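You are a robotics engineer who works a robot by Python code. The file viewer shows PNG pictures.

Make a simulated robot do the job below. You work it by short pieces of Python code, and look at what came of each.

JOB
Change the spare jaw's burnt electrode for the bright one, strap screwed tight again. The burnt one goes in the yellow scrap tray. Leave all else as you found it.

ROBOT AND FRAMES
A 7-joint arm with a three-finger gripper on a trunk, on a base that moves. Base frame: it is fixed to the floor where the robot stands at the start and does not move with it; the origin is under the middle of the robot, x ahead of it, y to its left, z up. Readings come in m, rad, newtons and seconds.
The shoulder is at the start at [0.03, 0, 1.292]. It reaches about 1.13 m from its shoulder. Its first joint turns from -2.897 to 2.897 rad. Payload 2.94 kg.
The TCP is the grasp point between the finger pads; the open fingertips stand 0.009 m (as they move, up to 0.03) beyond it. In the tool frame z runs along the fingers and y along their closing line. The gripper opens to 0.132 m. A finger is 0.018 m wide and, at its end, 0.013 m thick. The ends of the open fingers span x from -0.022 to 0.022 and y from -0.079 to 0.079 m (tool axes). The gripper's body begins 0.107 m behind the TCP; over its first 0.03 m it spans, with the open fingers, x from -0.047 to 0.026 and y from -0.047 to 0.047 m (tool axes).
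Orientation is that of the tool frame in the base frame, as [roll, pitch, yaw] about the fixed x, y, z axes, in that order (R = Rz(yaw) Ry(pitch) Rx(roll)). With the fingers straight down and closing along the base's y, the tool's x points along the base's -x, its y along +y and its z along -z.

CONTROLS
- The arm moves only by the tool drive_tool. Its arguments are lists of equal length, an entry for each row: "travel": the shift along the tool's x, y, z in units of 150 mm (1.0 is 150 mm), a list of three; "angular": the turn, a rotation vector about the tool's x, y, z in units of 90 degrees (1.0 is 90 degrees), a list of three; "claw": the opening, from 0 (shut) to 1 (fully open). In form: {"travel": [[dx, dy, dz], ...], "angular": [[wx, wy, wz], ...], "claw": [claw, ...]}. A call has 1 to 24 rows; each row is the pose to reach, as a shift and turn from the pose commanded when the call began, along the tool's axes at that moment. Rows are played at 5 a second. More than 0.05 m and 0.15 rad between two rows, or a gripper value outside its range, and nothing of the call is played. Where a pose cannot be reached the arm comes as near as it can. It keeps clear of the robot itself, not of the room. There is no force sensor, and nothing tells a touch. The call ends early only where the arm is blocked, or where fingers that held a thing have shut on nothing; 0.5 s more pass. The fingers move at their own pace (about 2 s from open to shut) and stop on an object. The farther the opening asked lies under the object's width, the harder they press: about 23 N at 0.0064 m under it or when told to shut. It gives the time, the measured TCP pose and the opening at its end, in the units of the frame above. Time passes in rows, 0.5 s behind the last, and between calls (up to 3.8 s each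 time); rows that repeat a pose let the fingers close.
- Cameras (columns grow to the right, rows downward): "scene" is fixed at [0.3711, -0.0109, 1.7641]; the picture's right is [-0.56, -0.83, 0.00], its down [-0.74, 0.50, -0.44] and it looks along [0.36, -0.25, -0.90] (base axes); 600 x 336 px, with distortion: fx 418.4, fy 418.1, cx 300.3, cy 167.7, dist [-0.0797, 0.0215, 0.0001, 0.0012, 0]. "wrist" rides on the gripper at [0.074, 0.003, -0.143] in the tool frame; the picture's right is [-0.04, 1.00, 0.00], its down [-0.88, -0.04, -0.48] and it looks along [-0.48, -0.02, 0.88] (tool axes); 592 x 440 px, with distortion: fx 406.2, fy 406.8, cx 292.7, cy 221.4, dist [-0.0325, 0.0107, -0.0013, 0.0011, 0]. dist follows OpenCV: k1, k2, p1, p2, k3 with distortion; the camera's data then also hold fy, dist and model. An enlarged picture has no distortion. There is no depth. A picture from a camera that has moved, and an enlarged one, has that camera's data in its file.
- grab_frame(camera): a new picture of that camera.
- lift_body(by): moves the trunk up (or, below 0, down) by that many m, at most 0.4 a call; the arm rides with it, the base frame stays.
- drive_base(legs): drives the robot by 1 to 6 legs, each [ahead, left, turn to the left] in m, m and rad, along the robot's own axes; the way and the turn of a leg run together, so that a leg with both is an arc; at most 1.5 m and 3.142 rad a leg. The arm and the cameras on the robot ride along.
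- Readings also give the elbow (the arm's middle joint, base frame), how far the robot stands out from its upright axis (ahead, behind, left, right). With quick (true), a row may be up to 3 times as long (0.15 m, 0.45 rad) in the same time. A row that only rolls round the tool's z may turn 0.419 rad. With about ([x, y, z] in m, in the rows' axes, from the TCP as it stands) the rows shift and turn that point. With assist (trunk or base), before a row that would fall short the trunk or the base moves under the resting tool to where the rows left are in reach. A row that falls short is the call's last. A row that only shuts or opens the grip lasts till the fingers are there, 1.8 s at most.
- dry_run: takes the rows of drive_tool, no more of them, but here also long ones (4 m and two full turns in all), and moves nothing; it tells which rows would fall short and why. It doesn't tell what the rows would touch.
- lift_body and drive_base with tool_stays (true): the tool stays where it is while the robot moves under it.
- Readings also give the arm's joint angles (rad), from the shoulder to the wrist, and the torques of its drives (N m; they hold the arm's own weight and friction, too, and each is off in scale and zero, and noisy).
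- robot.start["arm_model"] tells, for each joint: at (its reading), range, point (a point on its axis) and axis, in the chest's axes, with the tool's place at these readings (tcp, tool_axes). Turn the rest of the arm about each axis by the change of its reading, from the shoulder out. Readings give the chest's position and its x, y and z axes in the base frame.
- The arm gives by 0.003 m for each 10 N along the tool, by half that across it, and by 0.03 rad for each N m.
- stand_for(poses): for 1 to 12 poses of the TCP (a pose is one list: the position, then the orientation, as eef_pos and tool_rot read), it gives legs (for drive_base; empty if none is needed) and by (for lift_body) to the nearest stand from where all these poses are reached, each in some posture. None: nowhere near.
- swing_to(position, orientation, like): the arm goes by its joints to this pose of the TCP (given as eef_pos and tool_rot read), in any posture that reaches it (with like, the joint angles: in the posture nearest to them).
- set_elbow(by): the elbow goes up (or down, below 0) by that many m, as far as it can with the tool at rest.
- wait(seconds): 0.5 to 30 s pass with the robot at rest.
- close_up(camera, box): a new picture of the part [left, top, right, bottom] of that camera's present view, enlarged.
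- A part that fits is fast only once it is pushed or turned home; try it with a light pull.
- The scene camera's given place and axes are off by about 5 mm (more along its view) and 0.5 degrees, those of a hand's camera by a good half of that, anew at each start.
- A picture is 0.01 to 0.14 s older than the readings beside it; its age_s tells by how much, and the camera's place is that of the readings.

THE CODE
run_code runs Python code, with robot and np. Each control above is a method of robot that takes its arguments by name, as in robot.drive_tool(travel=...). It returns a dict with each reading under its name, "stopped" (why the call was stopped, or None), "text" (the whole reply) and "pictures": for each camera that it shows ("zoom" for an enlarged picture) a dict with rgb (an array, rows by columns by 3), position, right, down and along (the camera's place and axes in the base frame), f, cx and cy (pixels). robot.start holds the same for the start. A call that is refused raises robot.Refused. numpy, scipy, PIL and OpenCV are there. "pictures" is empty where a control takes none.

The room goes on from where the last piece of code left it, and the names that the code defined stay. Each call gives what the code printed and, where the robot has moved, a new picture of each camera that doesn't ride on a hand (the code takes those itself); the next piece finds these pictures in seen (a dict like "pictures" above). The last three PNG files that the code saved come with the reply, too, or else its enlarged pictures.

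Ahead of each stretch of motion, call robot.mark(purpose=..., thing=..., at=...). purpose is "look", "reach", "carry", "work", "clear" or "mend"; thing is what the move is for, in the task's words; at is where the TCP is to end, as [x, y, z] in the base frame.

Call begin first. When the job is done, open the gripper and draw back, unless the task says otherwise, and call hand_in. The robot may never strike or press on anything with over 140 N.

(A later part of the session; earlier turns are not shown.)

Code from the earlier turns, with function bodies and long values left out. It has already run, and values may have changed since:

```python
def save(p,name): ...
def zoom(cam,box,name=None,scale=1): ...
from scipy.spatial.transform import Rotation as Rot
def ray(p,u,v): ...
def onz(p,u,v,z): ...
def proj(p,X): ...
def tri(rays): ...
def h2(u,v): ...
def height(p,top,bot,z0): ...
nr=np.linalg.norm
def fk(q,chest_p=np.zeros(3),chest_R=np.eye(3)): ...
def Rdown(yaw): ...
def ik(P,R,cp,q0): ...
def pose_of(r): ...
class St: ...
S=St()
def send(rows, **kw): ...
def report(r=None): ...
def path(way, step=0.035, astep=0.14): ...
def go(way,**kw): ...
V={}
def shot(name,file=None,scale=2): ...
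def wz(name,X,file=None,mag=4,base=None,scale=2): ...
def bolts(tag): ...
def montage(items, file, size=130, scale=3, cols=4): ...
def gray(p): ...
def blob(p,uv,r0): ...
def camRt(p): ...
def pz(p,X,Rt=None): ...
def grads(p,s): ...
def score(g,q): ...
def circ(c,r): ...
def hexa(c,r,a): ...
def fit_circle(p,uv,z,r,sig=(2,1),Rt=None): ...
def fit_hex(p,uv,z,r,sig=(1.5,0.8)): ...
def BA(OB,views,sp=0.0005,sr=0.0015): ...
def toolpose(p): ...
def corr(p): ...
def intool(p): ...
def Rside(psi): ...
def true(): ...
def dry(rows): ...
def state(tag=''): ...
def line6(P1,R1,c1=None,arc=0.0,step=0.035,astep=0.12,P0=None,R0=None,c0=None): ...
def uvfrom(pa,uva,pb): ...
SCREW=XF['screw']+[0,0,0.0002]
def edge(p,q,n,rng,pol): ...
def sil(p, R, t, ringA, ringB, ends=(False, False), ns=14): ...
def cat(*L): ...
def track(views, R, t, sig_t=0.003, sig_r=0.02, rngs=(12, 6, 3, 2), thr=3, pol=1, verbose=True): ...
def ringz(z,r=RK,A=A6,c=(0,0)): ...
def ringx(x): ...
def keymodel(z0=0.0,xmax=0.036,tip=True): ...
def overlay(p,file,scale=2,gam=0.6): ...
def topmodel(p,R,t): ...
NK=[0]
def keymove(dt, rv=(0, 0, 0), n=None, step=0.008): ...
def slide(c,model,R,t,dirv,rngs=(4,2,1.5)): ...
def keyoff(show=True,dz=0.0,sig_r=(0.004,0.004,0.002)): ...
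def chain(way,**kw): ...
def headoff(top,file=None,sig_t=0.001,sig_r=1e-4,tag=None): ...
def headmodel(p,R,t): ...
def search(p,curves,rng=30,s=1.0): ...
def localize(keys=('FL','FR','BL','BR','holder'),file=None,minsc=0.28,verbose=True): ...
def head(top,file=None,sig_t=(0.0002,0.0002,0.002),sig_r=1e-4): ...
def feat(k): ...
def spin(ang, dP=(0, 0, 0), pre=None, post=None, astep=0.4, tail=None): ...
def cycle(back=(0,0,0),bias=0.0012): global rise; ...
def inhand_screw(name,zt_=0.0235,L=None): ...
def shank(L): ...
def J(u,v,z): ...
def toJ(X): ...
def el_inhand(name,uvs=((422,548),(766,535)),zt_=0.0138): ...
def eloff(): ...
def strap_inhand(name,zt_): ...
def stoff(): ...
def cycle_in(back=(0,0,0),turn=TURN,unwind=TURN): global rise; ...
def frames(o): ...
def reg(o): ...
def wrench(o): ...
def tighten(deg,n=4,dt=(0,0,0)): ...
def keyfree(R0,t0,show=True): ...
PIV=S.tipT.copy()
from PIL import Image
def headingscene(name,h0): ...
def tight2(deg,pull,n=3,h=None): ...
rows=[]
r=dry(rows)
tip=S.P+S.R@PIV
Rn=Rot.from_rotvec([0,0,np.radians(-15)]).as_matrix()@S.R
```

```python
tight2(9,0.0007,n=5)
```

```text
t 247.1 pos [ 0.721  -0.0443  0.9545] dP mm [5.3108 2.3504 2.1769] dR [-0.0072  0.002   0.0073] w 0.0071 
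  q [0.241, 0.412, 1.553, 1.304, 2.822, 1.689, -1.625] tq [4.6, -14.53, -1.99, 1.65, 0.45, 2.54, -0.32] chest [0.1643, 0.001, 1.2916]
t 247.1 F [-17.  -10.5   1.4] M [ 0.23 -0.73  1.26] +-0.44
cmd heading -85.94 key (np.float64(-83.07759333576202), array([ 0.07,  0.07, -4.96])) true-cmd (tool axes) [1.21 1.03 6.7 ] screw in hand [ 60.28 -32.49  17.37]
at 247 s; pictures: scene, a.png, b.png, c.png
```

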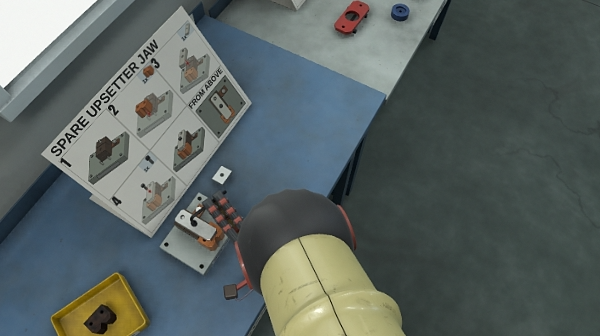

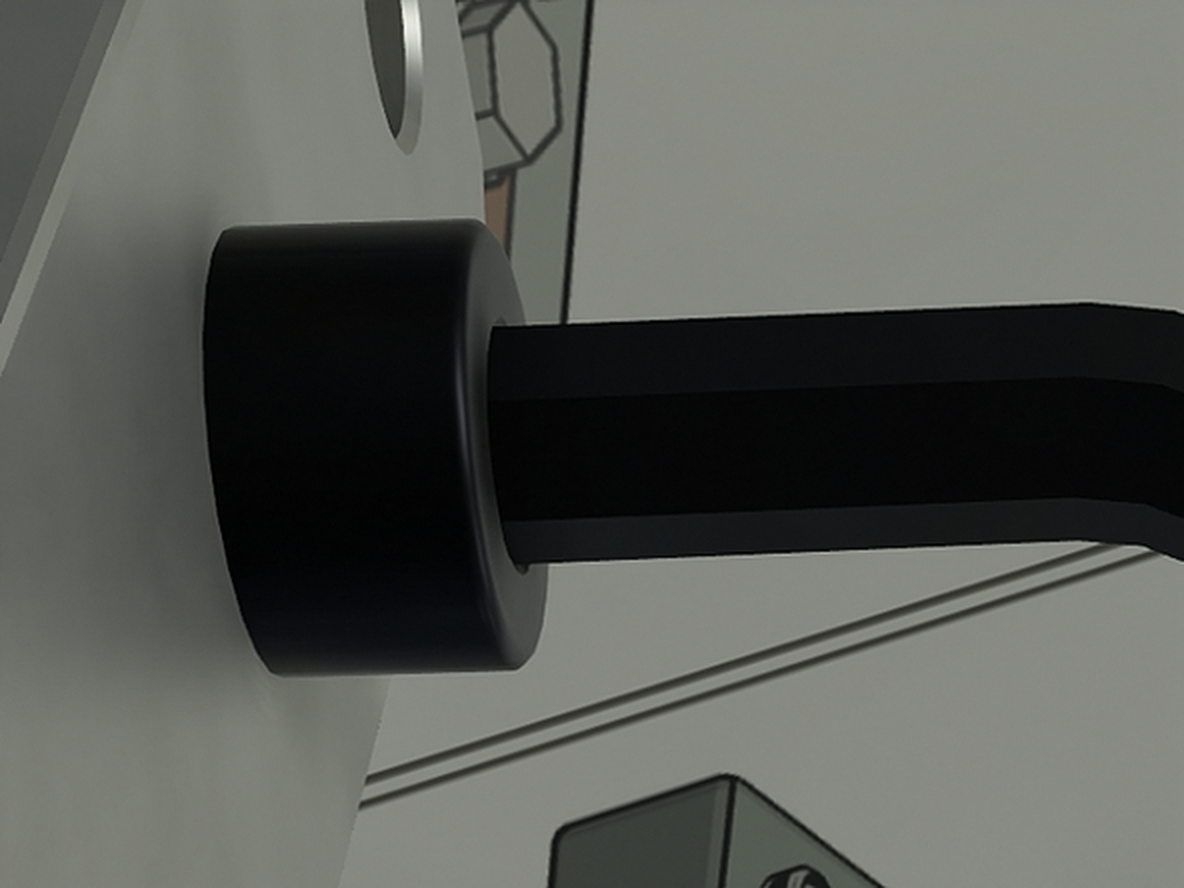

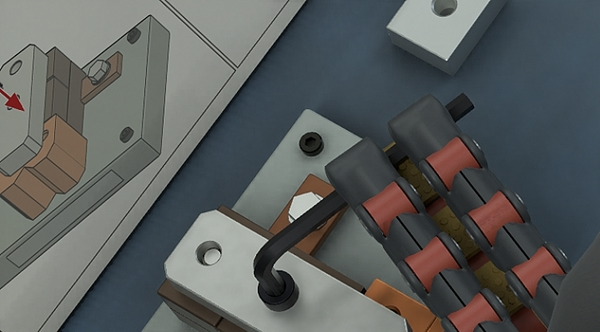

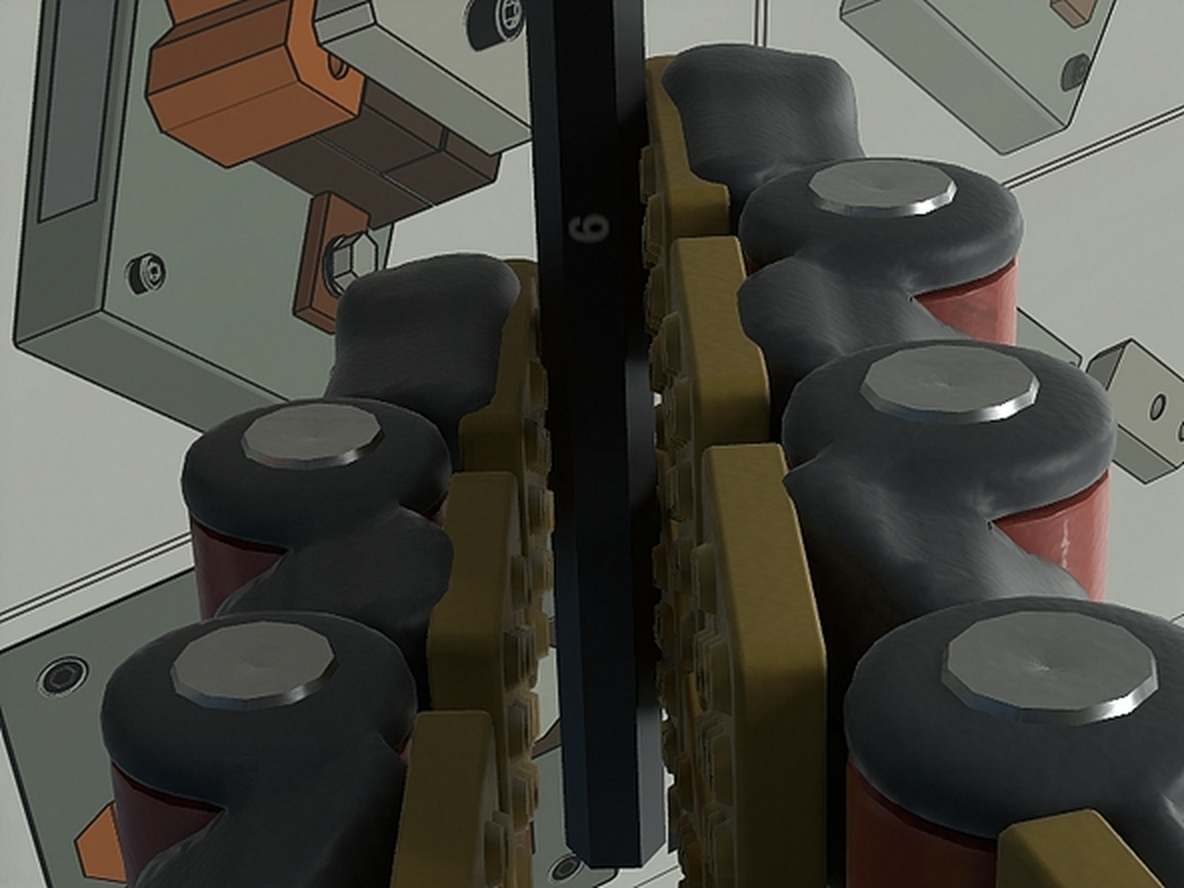

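```python
for P,R,o in S.log[8:16]+S.log[-8:]:
    Rm=Rot.from_euler('xyz',o['tool_rot']).as_matrix()
    print(wrench(o),'head %.1f'%np.degrees(np.arctan2(-R[1,0],-R[0,0])),'lag tool',(R.T@(np.array(o['eef_pos'])-P)*1e3).round(1),'dR',(Rot.from_matrix(Rm@R.T).as_rotvec()*1e3).round(1))
ims=[]
for k in range(5,14):
    n='sc_key%d'%k
    if n in V:
        im=Image.fromarray(V[n]['rgb']).resize((400,224)); from PIL import ImageDraw; ImageDraw.Draw(im).text((5,5),n,fill=(255,255,0)); ims.append(im)
M=Image.new('RGB',(1200,672))
for i,im in enumerate(ims): M.paste(im,(400*(i%3),224*(i//3)))
M.save('a.png')
```

```text
t 25.2 F [-1.5  0.2  1.4] M [-0.45  0.03 -0.41] +-0.24 head -34.2 lag tool [0.3 2.1 1.6] dR [-1.6 -3.8  1.3]
t 26.3 F [-1.2  0.3  1.2] M [-0.37  0.14 -0.4 ] +-0.23 head -34.2 lag tool [0.9 2.2 1.9] dR [-8.4 -3.2  1.3]
t 27.9 F [-1.9 -0.4  1. ] M [-0.2   0.05 -0.32] +-0.23 head -34.2 lag tool [1.5 2.2 1.6] dR [-1.2 -6.9  0.3]
t 28.5 F [-2.3  0.7  1.3] M [-0.5   0.25 -0.28] +-0.23 head -34.2 lag tool [1.7 2.  0.4] dR [ 1.6 -6.3 -0.7]
t 29.5 F [-0.7  3.1 -2.3] M [-0.01  0.02  0.34] +-0.25 head -25.2 lag tool [1.8 2.7 1.2] dR [-3.3 -4.4  0.2]
t 31.0 F [-0.7  0.7 -0.6] M [0.21 0.19 0.82] +-0.28 head -11.2 lag tool [1.3 4.  2. ] dR [-4.3 -5.6 -2.1]
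t 32.7 F [-2.6  0.4 -1.9] M [0.11 0.14 0.26] +-0.32 head 10.8 lag tool [0.5 3.3 2.8] dR [-3.1 -6.   4.1]
t 34.2 F [-0.3  1.3  0.9] M [-0.31 -0.15 -0.03] +-0.31 head 10.8 lag tool [0.9 4.8 2.9] dR [ 2.1 -1.   2.1]
t 238.8 F [ 0.3  0.2 -3. ] M [ 0.22 -0.11  0.14] +-0.20 head -44.9 lag tool [2.2 2.3 0.7] dR [-0.1 -2.6  1.2]
t 239.6 F [-1.1  1.1 -1.9] M [ 0.19 -0.07  0.45] +-0.20 head -44.9 lag tool [1.4 1.2 0.1] dR [-1.1  5.3  0.7]
t 240.9 F [-3.7 -2.4 -2.4] M [ 0.2  -0.12  0.47] +-0.20 head -51.9 lag tool [ 1.4  1.3 -0.9] dR [ 3.3  0.6 -0.1]
t 241.8 F [-7.1 -5.9 -1.4] M [ 0.38 -0.39  0.45] +-0.20 head -55.9 lag tool [2.1 1.6 2. ] dR [1.6 2.9 3.7]
t 243.3 F [-12.2 -10.6  -1. ] M [ 0.36 -0.54  0.35] +-0.22 head -60.9 lag tool [0.9 2.6 3.4] dR [-4.4  1.6 -6.1]
t 244.4 F [-11.8 -10.1  -1.7] M [ 0.57 -0.63  1.28] +-0.26 head -67.9 lag tool [3.3 1.9 3.7] dR [-7.5 -0.3  1.1]
t 245.7 F [-13.4  -8.7   0.3] M [ 0.22 -0.52  1.21] +-0.34 head -76.9 lag tool [2.7 2.8 3.6] dR [-7.4  0.8  2.2]
t 247.1 F [-17.  -10.5   1.4] M [ 0.23 -0.73  1.26] +-0.44 head -85.9 lag tool [1.9 2.2 5.5] dR [-7.2  2.   7.3]
at 247 s; pictures: a.png
```

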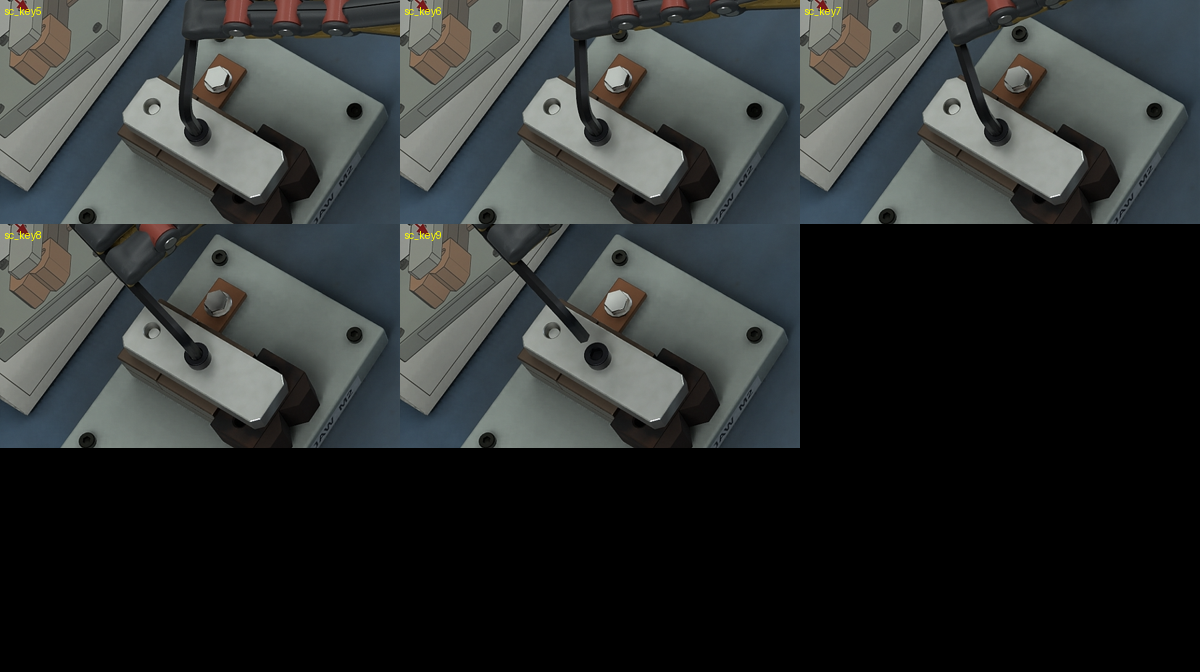

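```python
Rz=Rot.from_rotvec([0,0,np.radians(1.8)]).as_matrix()
c=SCREW.copy()
P1=c+Rz@(S.tP-c)-np.array([0.0004,0,0.0007]); R1=Rot.from_rotvec([0,0,np.radians(2.1)]).as_matrix()@S.R
robot.mark(purpose='work',thing='strap screw',at=P1.tolist())
send(line6(P1,R1,0,step=0.003)); report(); print(wrench(S.last))
def keycheck(h=None):
    NK[0]+=1; nme='key%d'%NK[0]
    w=robot.grab_frame(camera='wrist')['pictures']['wrist']; P,Rt=toolpose(w)
    a=corr(wz(nme+'s',proj(corr(w),SCREW+[0,0,0.003])[0],'a.png',mag=6,base=w))
    R,t=track([(a,headmodel)],np.eye(3),SCREW,sig_t=0.001,sig_r=1e-4,rngs=(35,20,8,3,2),thr=6,verbose=False); sh=SCREW-t
    S.tP,S.tR=P+sh,Rt
    V['sc_'+nme]=zoom('scene',[145,190,245,246]); hc=np.degrees(np.arctan2(-S.R[1,0],-S.R[0,0]))
    print('cmd heading %.2f'%hc,'key',headingscene('sc_'+nme,hc+2 if h is None else h),'true-cmd (tool axes)',(S.R.T@(S.tP-S.P)*1e3).round(2),'screw in hand',(Rt.T@(SCREW-[0,0,0.005]-S.tP)*1e3).round(2))
    zoom('scene',[148,174,248,230],'b.png'); wz('kf%d'%NK[0],[297,195],'c.png',mag=3.5)
keycheck()
```

```text
t 248.2 pos [ 0.7231 -0.0428  0.9544] dP mm [-0.7075  2.5197  1.793 ] dR [-0.0068 -0.0023  0.0027] w 0.0071 
  q [0.267, 0.422, 1.545, 1.29, 2.763, 1.677, -1.628] tq [-1.89, -16.79, -8.33, -2.7, -1.21, 1.72, -0.16] chest [0.1609, -0.0002, 1.2916]
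t 248.2 F [-0.3  3.2 -1.8] M [ 0.15 -0.31  0.35] +-0.42
cmd heading -83.84 key (np.float64(-81.22709973013465), array([-0.08,  0.1 , -5.03])) true-cmd (tool axes) [ 0.06  0.92 -0.28] screw in hand [ 60.14 -32.8   18.02]
at 248 s; pictures: scene, a.png, b.png, c.png
```

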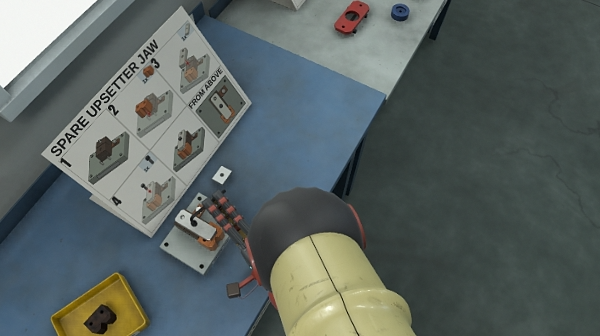

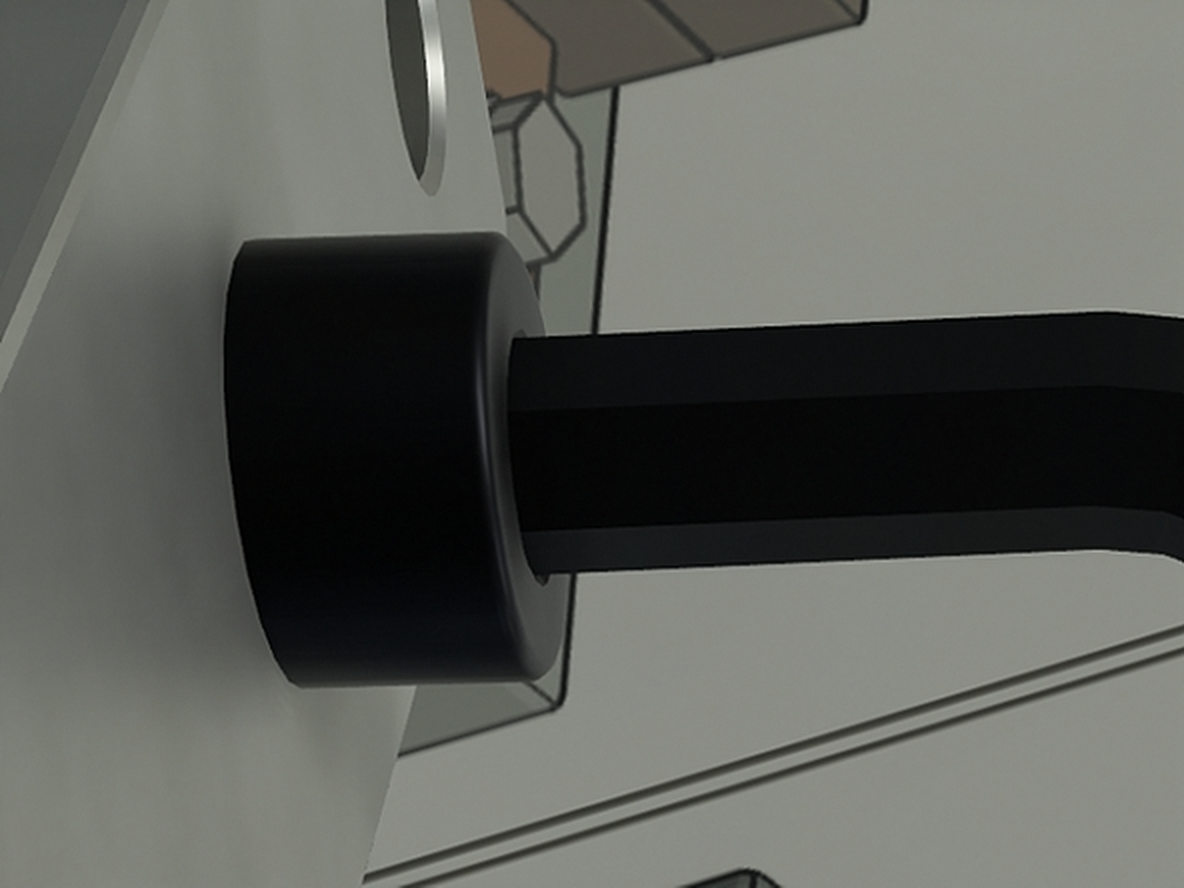

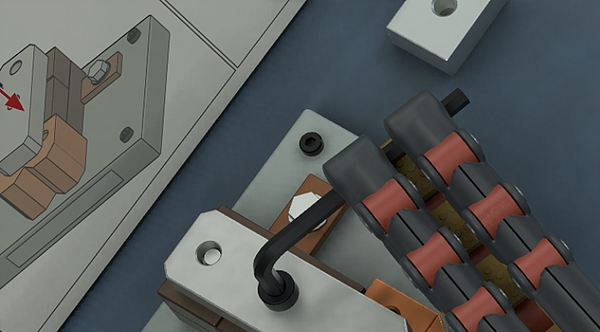

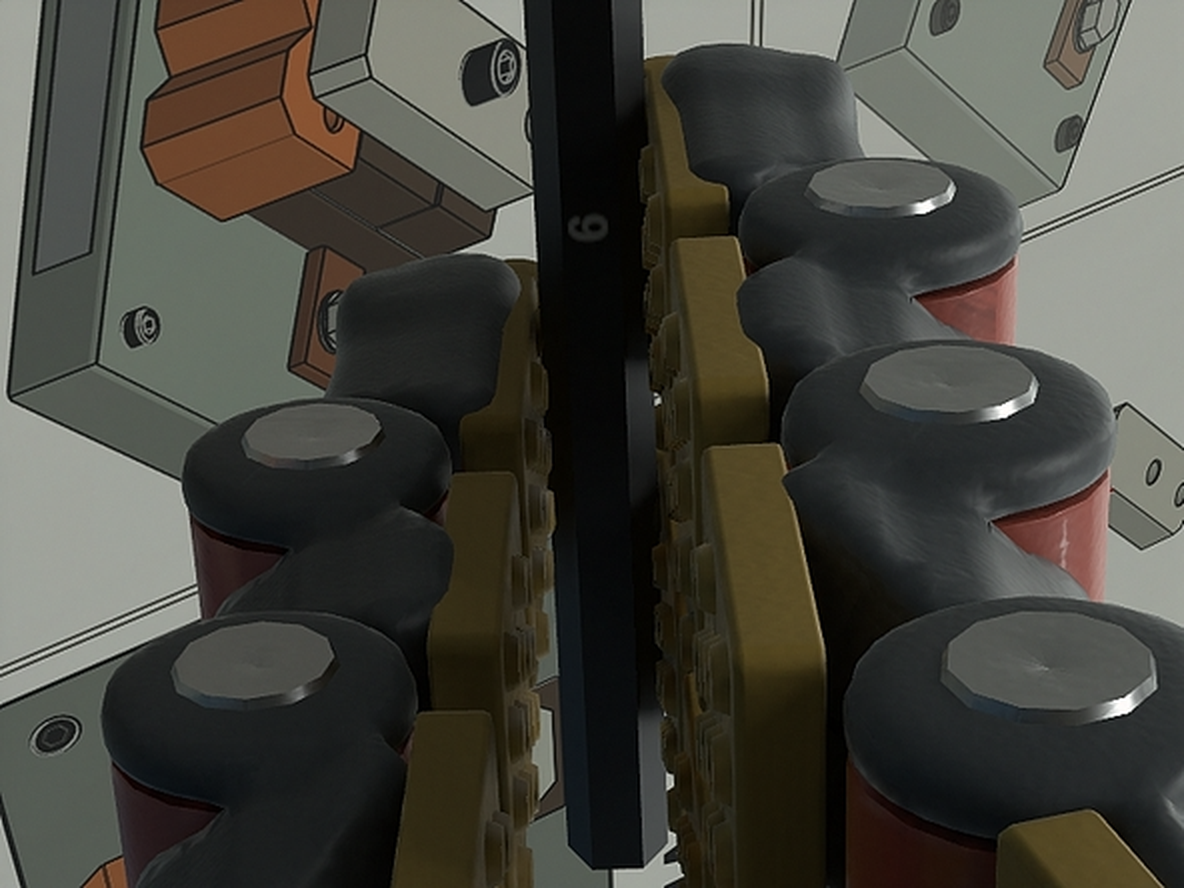

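```python
robot.mark(purpose='carry',thing='hex key',at=[0.510,0.271,0.879])
P0=S.P.copy()
rows=chain([(P0+[0,0,0.0075],None,0,dict(step=0.0025)),(P0+[0,0,0.032],None,0,dict(step=0.0125))])
dry(rows)
send(rows); report(); print(wrench(S.last))
w=shot('out1','a.png')
V['sc_out1']=zoom('scene',[145,190,245,246],'b.png')
wz('out1s',proj(corr(w),SCREW+[0,0,0.003])[0],'c.png',mag=6,base=w)
```

```text
every row is in reach
t 249.7 pos [ 0.7206 -0.041   0.9706] dP mm [ -3.2075   4.3197 -14.007 ] dR [-0.0207  0.0516 -0.0002] w 0.0219 
  q [0.264, 0.311, 1.534, 1.41, 2.77, 1.627, -1.635] tq [2.05, -33.0, -22.93, -7.82, -0.7, 14.11, 0.28] chest [0.1698, 0.0002, 1.292]
t 249.7 F [-15.6  -3.8  40.7] M [-1.28 -1.44  0.01] +-0.43
at 251 s; pictures: scene, a.png, b.png, c.png
```

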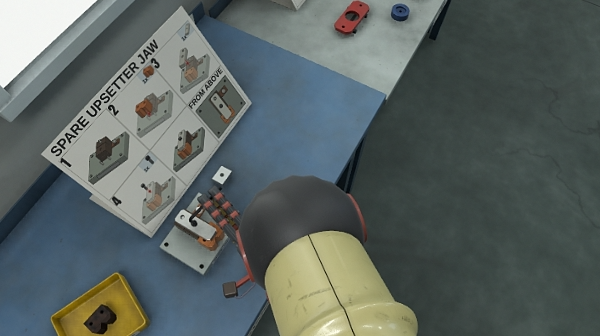

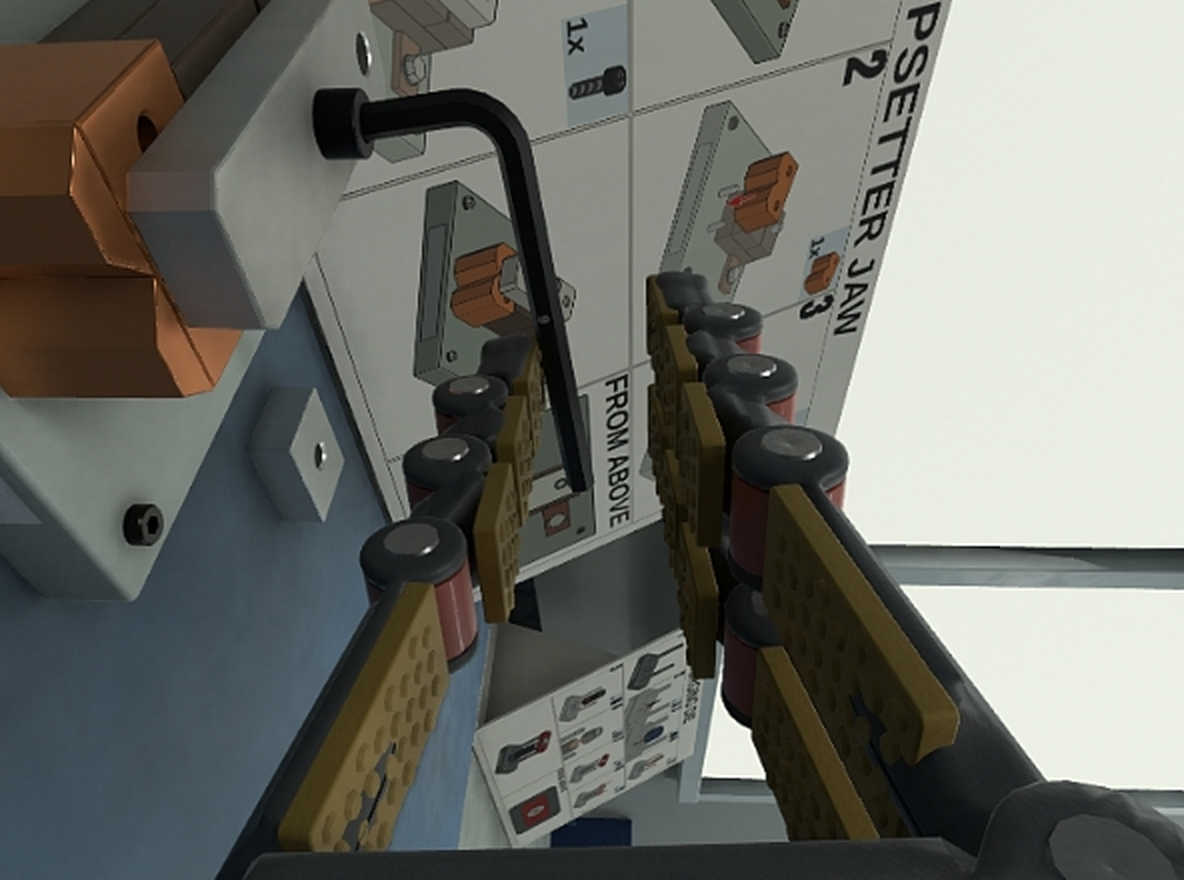

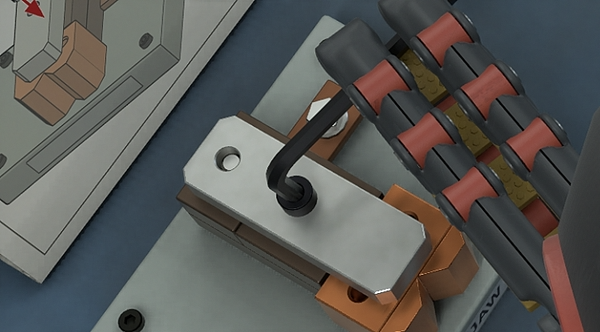

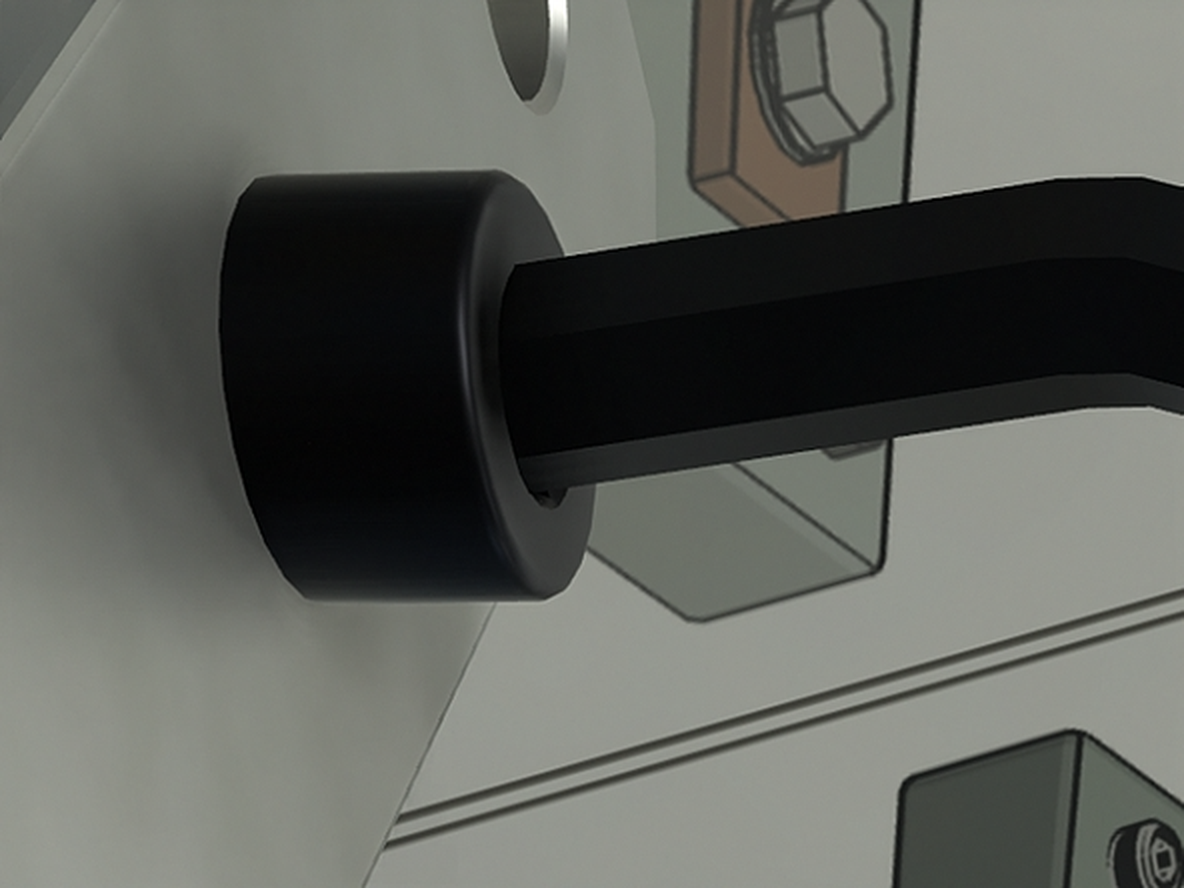

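```python
print(S.last['stopped'])
robot.mark(purpose='mend',thing='hex key',at=P0.tolist())
rows=chain([(P0+[0,0,0.006],None,0,dict(step=0.009)),(P0,None,0,dict(step=0.003))])
send(rows); report(); print(wrench(S.last))
keycheck()
```

```text
None
t 252.9 pos [ 0.7238 -0.0435  0.9577] dP mm [-0.0075  1.8197  5.093 ] dR [ 0.0074 -0.0037  0.0007] w 0.0076 
  q [0.265, 0.421, 1.539, 1.293, 2.763, 1.679, -1.614] tq [-1.07, -14.47, -6.47, -1.89, -0.4, 0.06, -0.84] chest [0.1589, -0.0007, 1.2921]
t 252.9 F [ 0.4  2.2 -7.6] M [-0.19 -0.29  0.03] +-0.42
cmd heading -83.84 key (np.float64(-75.55568361569019), array([ 0.54,  0.22, -4.75])) true-cmd (tool axes) [0.11 3.66 0.31] screw in hand [ 59.59 -36.41  17.38]
at 253 s; pictures: scene, a.png, b.png, c.png
```

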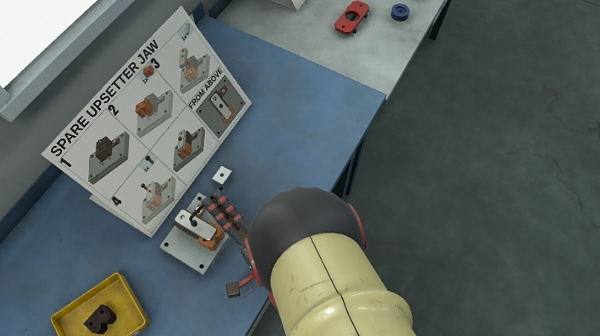

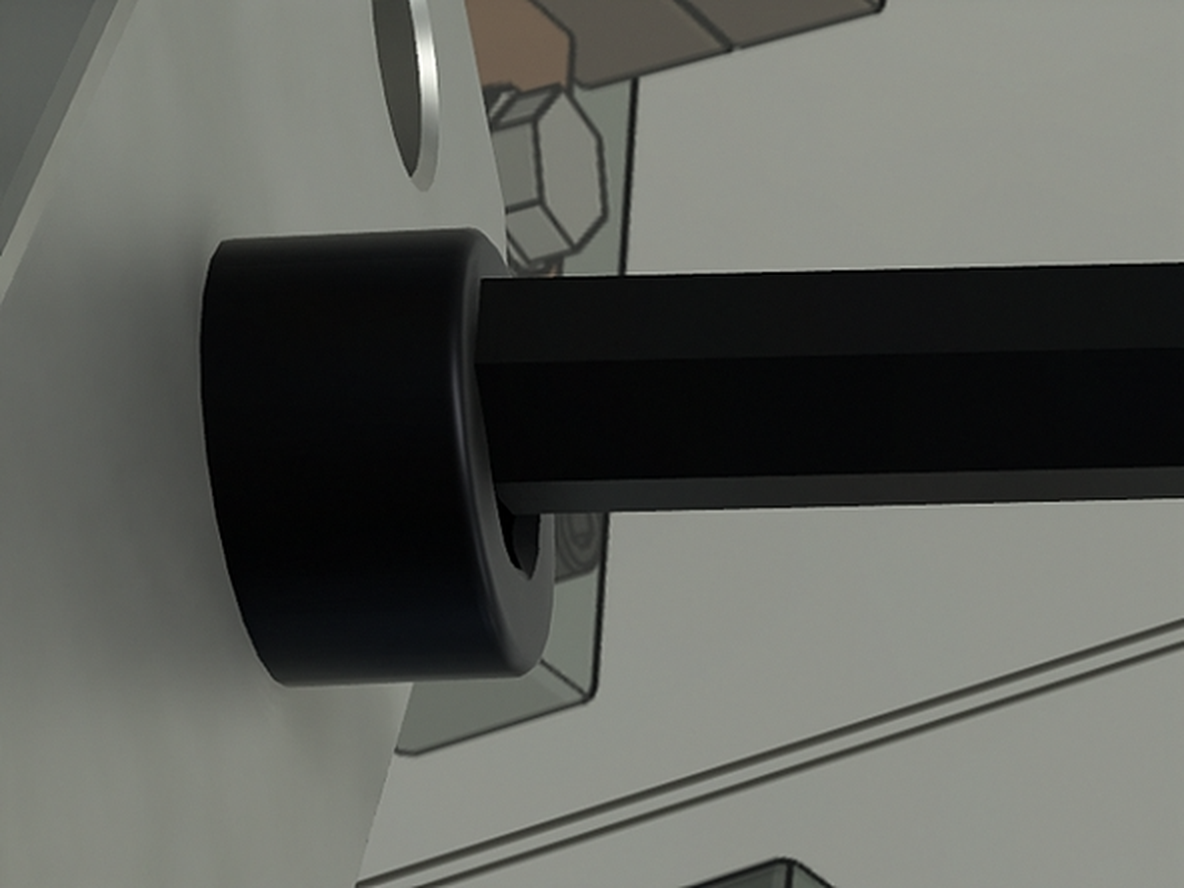

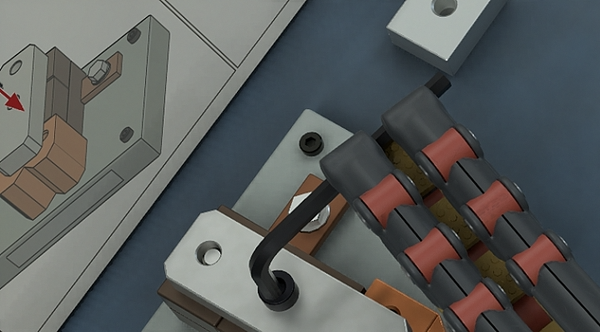

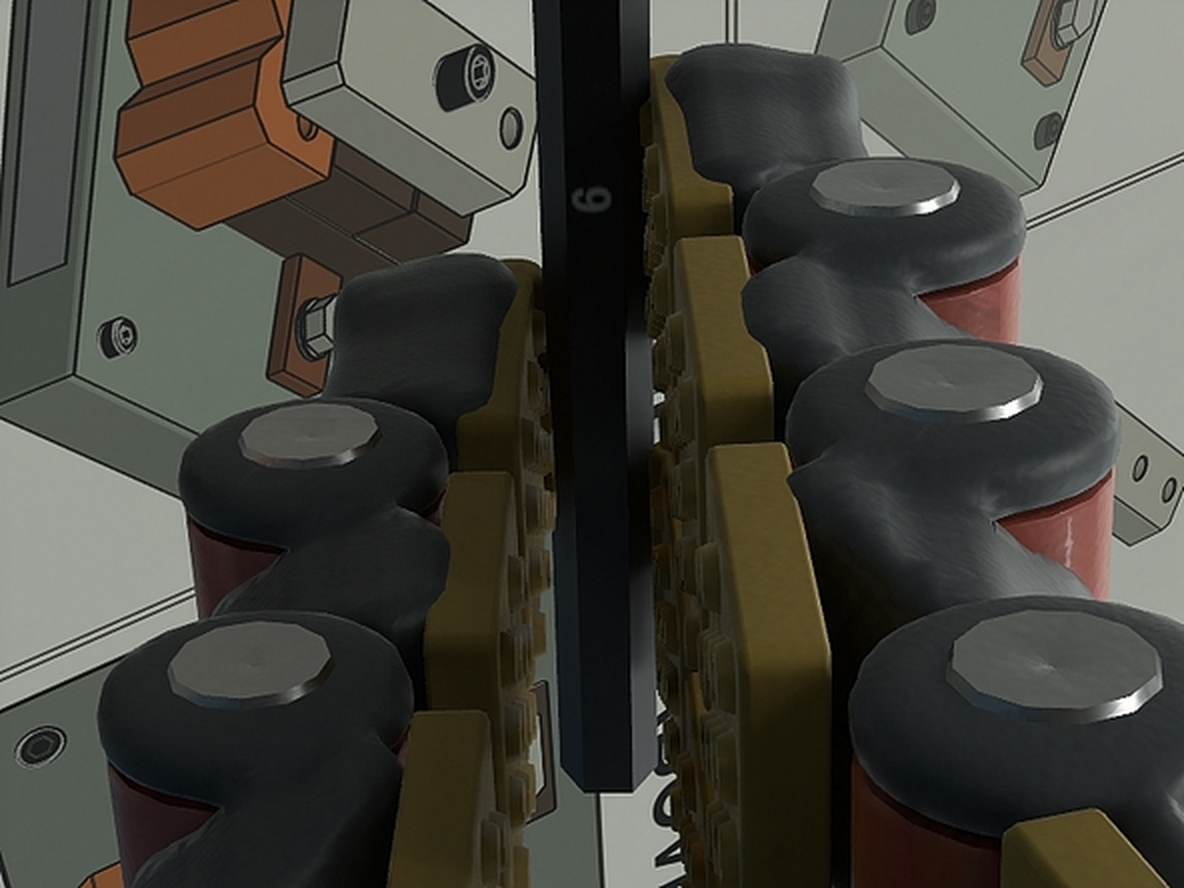

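```python
robot.mark(purpose='carry',thing='hex key',at=(P0+[0,0,0.032]).tolist())
rows=chain([(P0+[0,0,0.008],None,0,dict(step=0.004)),(P0+[0,0,0.032],None,0,dict(step=0.0125))])
send(rows); report(); print(wrench(S.last))
w=shot('out2','a.png')
V['sc_out2']=zoom('scene',[145,190,245,246],'b.png',scale=2)
wz('out2s',proj(corr(w),SCREW+[0,0,0.0])[0],'c.png',mag=6,base=w)
```

```text
t 254.8 pos [ 0.7232 -0.0434  0.986 ] dP mm [-0.6075  1.9197  1.393 ] dR [-0.0042  0.001   0.0056] w 0.0068 
  q [0.267, 0.319, 1.527, 1.389, 2.763, 1.656, -1.618] tq [0.12, -16.73, -10.22, -3.33, 0.11, 2.02, -0.26] chest [0.1594, 0.0001, 1.2911]
t 254.8 F [-0.4  0.5 -1.3] M [ 0.09 -0.41 -0.21] +-0.41
at 255 s; pictures: scene, a.png, b.png, c.png
```

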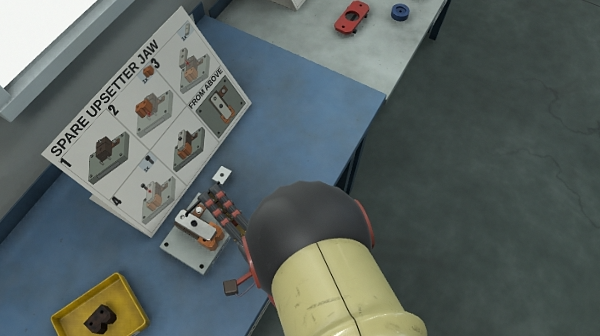

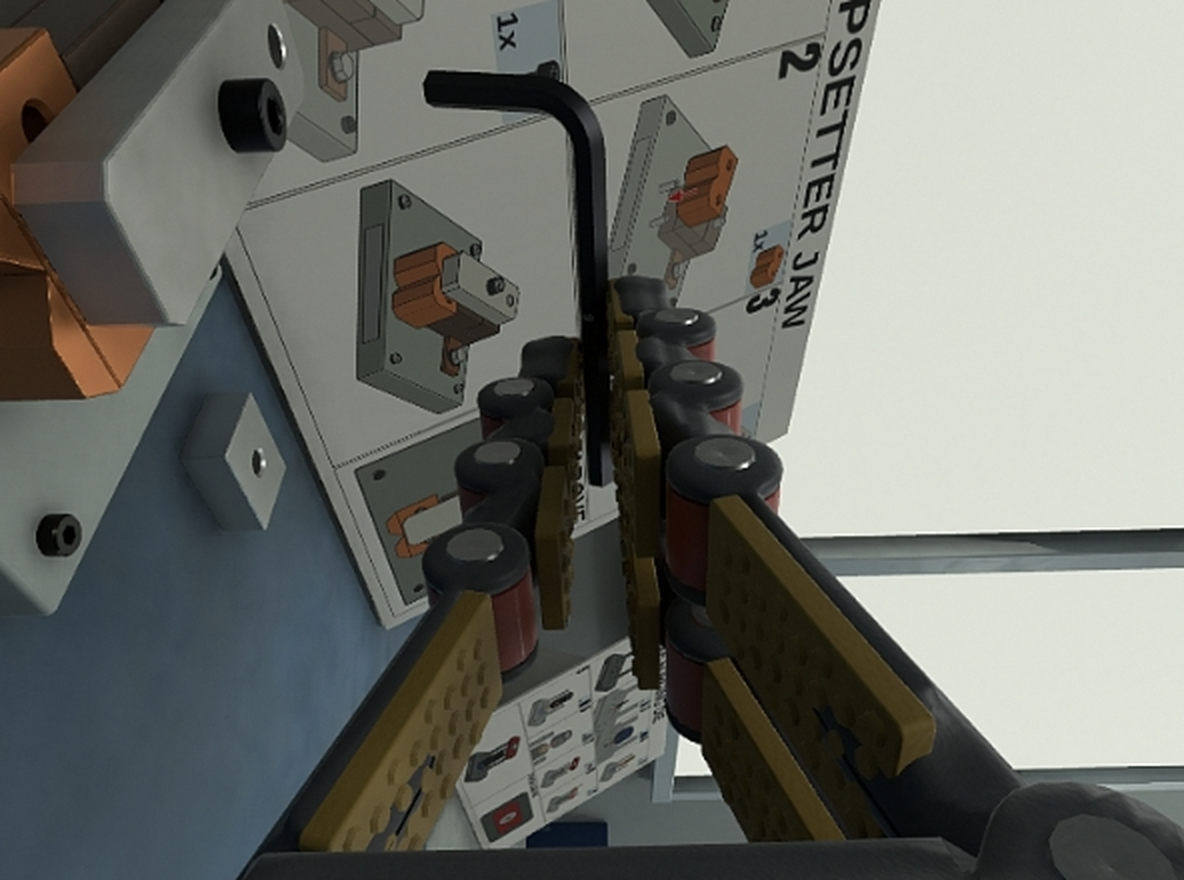

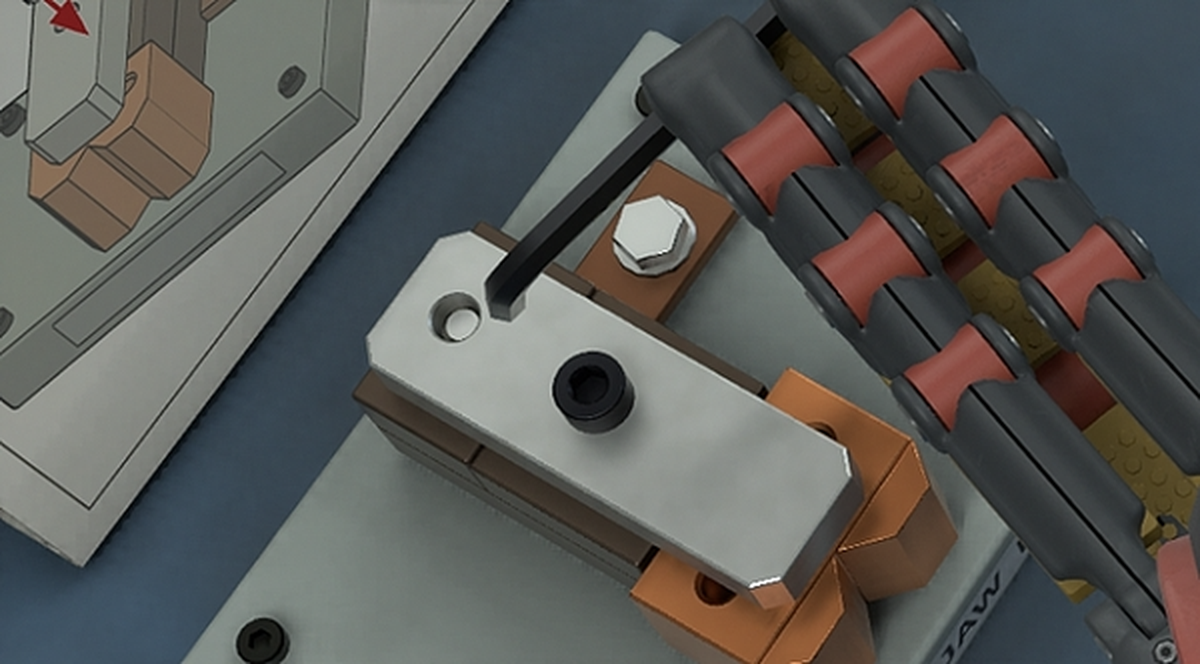

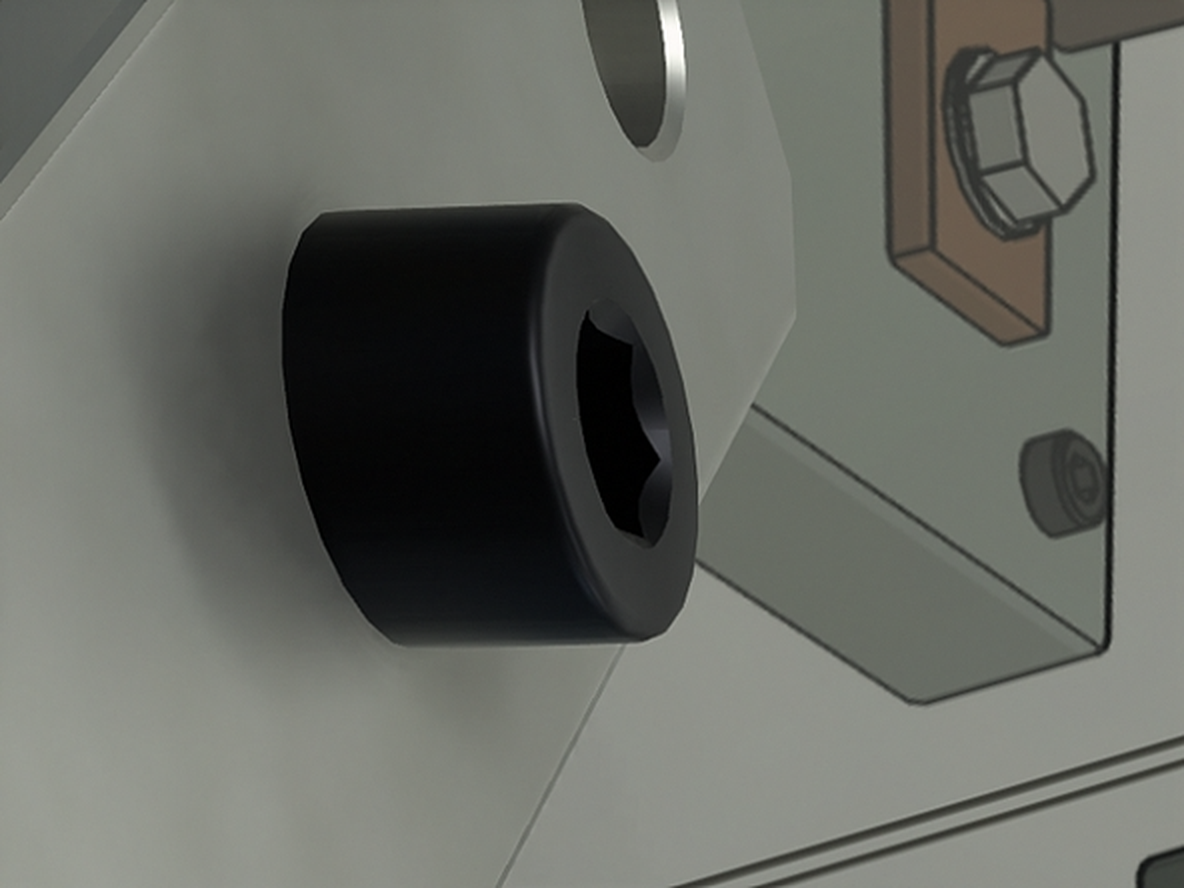

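```python
w=V['out2']; P,Rt=toolpose(w)
a=corr(V['out2s'])
R,t=track([(a,headmodel)],np.eye(3),SCREW,sig_t=0.001,sig_r=1e-4,rngs=(35,20,8,3,2),thr=6,verbose=True); sh=SCREW-t
a['position']=a['position']+sh; S.tP,S.tR=P+sh,Rt
print('sh',sh*1e3,'true-cmd',(S.tP-S.P)*1e3)
obs=np.array([[632,345],[660,459]])
for an in range(28,52,2):
    best=[]
    for off in (0,30):
        X=np.array([SCREW+[0.00353*np.cos(np.radians(an+off+60*k)),0.00353*np.sin(np.radians(an+off+60*k)),-0.0002] for k in range(6)])
        uv=pz(a,X); best.append([ (uv[np.argmin(nr(uv-o,axis=1))]-o).round(1) for o in obs])
    print(an,best)
c=corr(V['sc_out2']); g=grads(c,0.8); angs=np.arange(0,60,0.5)
v=[score(g,pz(c,hexa(SCREW-[0,0,0.0006],0.00353,np.radians(t)))) for t in angs]; print('scene hex',angs[int(np.argmax(v))])
b=corr(wz('out2k',[268,100],mag=2.4,base=w)); b['position']=b['position']+sh
V['sc_out2b']=zoom('scene',[155,170,255,226]); c2=corr(V['sc_out2b'])
best=None
R0=Rot.from_euler('z',np.radians(-78)).as_matrix()@Rot.from_euler('x',np.radians(-14)).as_matrix()
corner=S.tP+Rt@np.array([0.0605,0,0.018]); t0=corner-R0[:,2]*0.0326
Rk,tk=track([(b,keymodel(0.0,xmax=0.045)),(c2,keymodel(0.019,xmax=0.036,tip=False))],R0,t0,sig_t=0.004,sig_r=0.1,rngs=(25,16,10,5,3,2))
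print('tip in hand',Rt.T@(tk-S.tP)*1e3,'axes in hand',Rt.T@Rk)
overlay(b,'a.png'); overlay(c2,'b.png')
```

```text
n 219 med|r| 0.35 mean 0.09
sh [-1.8448 -0.6841 -0.358 ] true-cmd [-1.4596  0.1065  0.2755]
28 [[array([-301.4, -102.5]), array([-342.5, -188.6])], [array([-305.6,  -81.9]), array([-333.6, -195.9])]]
30 [[array([-301.3, -104.3]), array([-341.8, -188.6])], [array([-305.1,  -82.9]), array([-333.1, -196.9])]]
32 [[array([-301.3, -106. ]), array([-341.1, -188.7])], [array([-304.7,  -84. ]), array([-332.7, -198. ])]]
34 [[array([-301.3, -107.8]), array([-340.4, -188.8])], [array([-304.3,  -85.1]), array([-332.3, -199.1])]]
36 [[array([-301.3, -109.7]), array([-339.8, -189. ])], [array([-303.9,  -86.3]), array([-331.9, -200.3])]]
38 [[array([-311.1,  -75.3]), array([-339.1, -189.3])], [array([-303.6,  -87.5]), array([-331.6, -201.5])]]
40 [[array([-310.5,  -75.7]), array([-338.5, -189.7])], [array([-303.2,  -88.8]), array([-331.2, -202.8])]]
42 [[array([-309.8,  -76.1]), array([-337.8, -190.1])], [array([-302.9,  -90.1]), array([-330.9, -204.1])]]
44 [[array([-309.2,  -76.6]), array([-337.2, -190.6])], [array([-302.7,  -91.5]), array([-330.7, -205.5])]]
46 [[array([-308.7,  -77.2]), array([-336.7, -191.2])], [array([-302.4,  -93. ]), array([-330.4, -207. ])]]
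48 [[array([-308.1,  -77.8]), array([-336.1, -191.8])], [array([-302.2,  -94.5]), array([-330.2, -208.5])]]
50 [[array([-307.5,  -78.5]), array([-335.5, -192.5])], [array([-302.,  -96.]), array([-330., -210.])]]
scene hex 39.0
   n 178 med|r| 0.13 mean 0.01
   n 49 med|r| 0.21 mean 0.21
tip in hand [ 62.5677 -30.5982  28.5531] axes in hand [[-0.989   0.1338 -0.0635]
 [-0.0164  0.3267  0.945 ]
 [ 0.1472  0.9356 -0.3209]]
at 255 s; pictures: a.png, b.png
```

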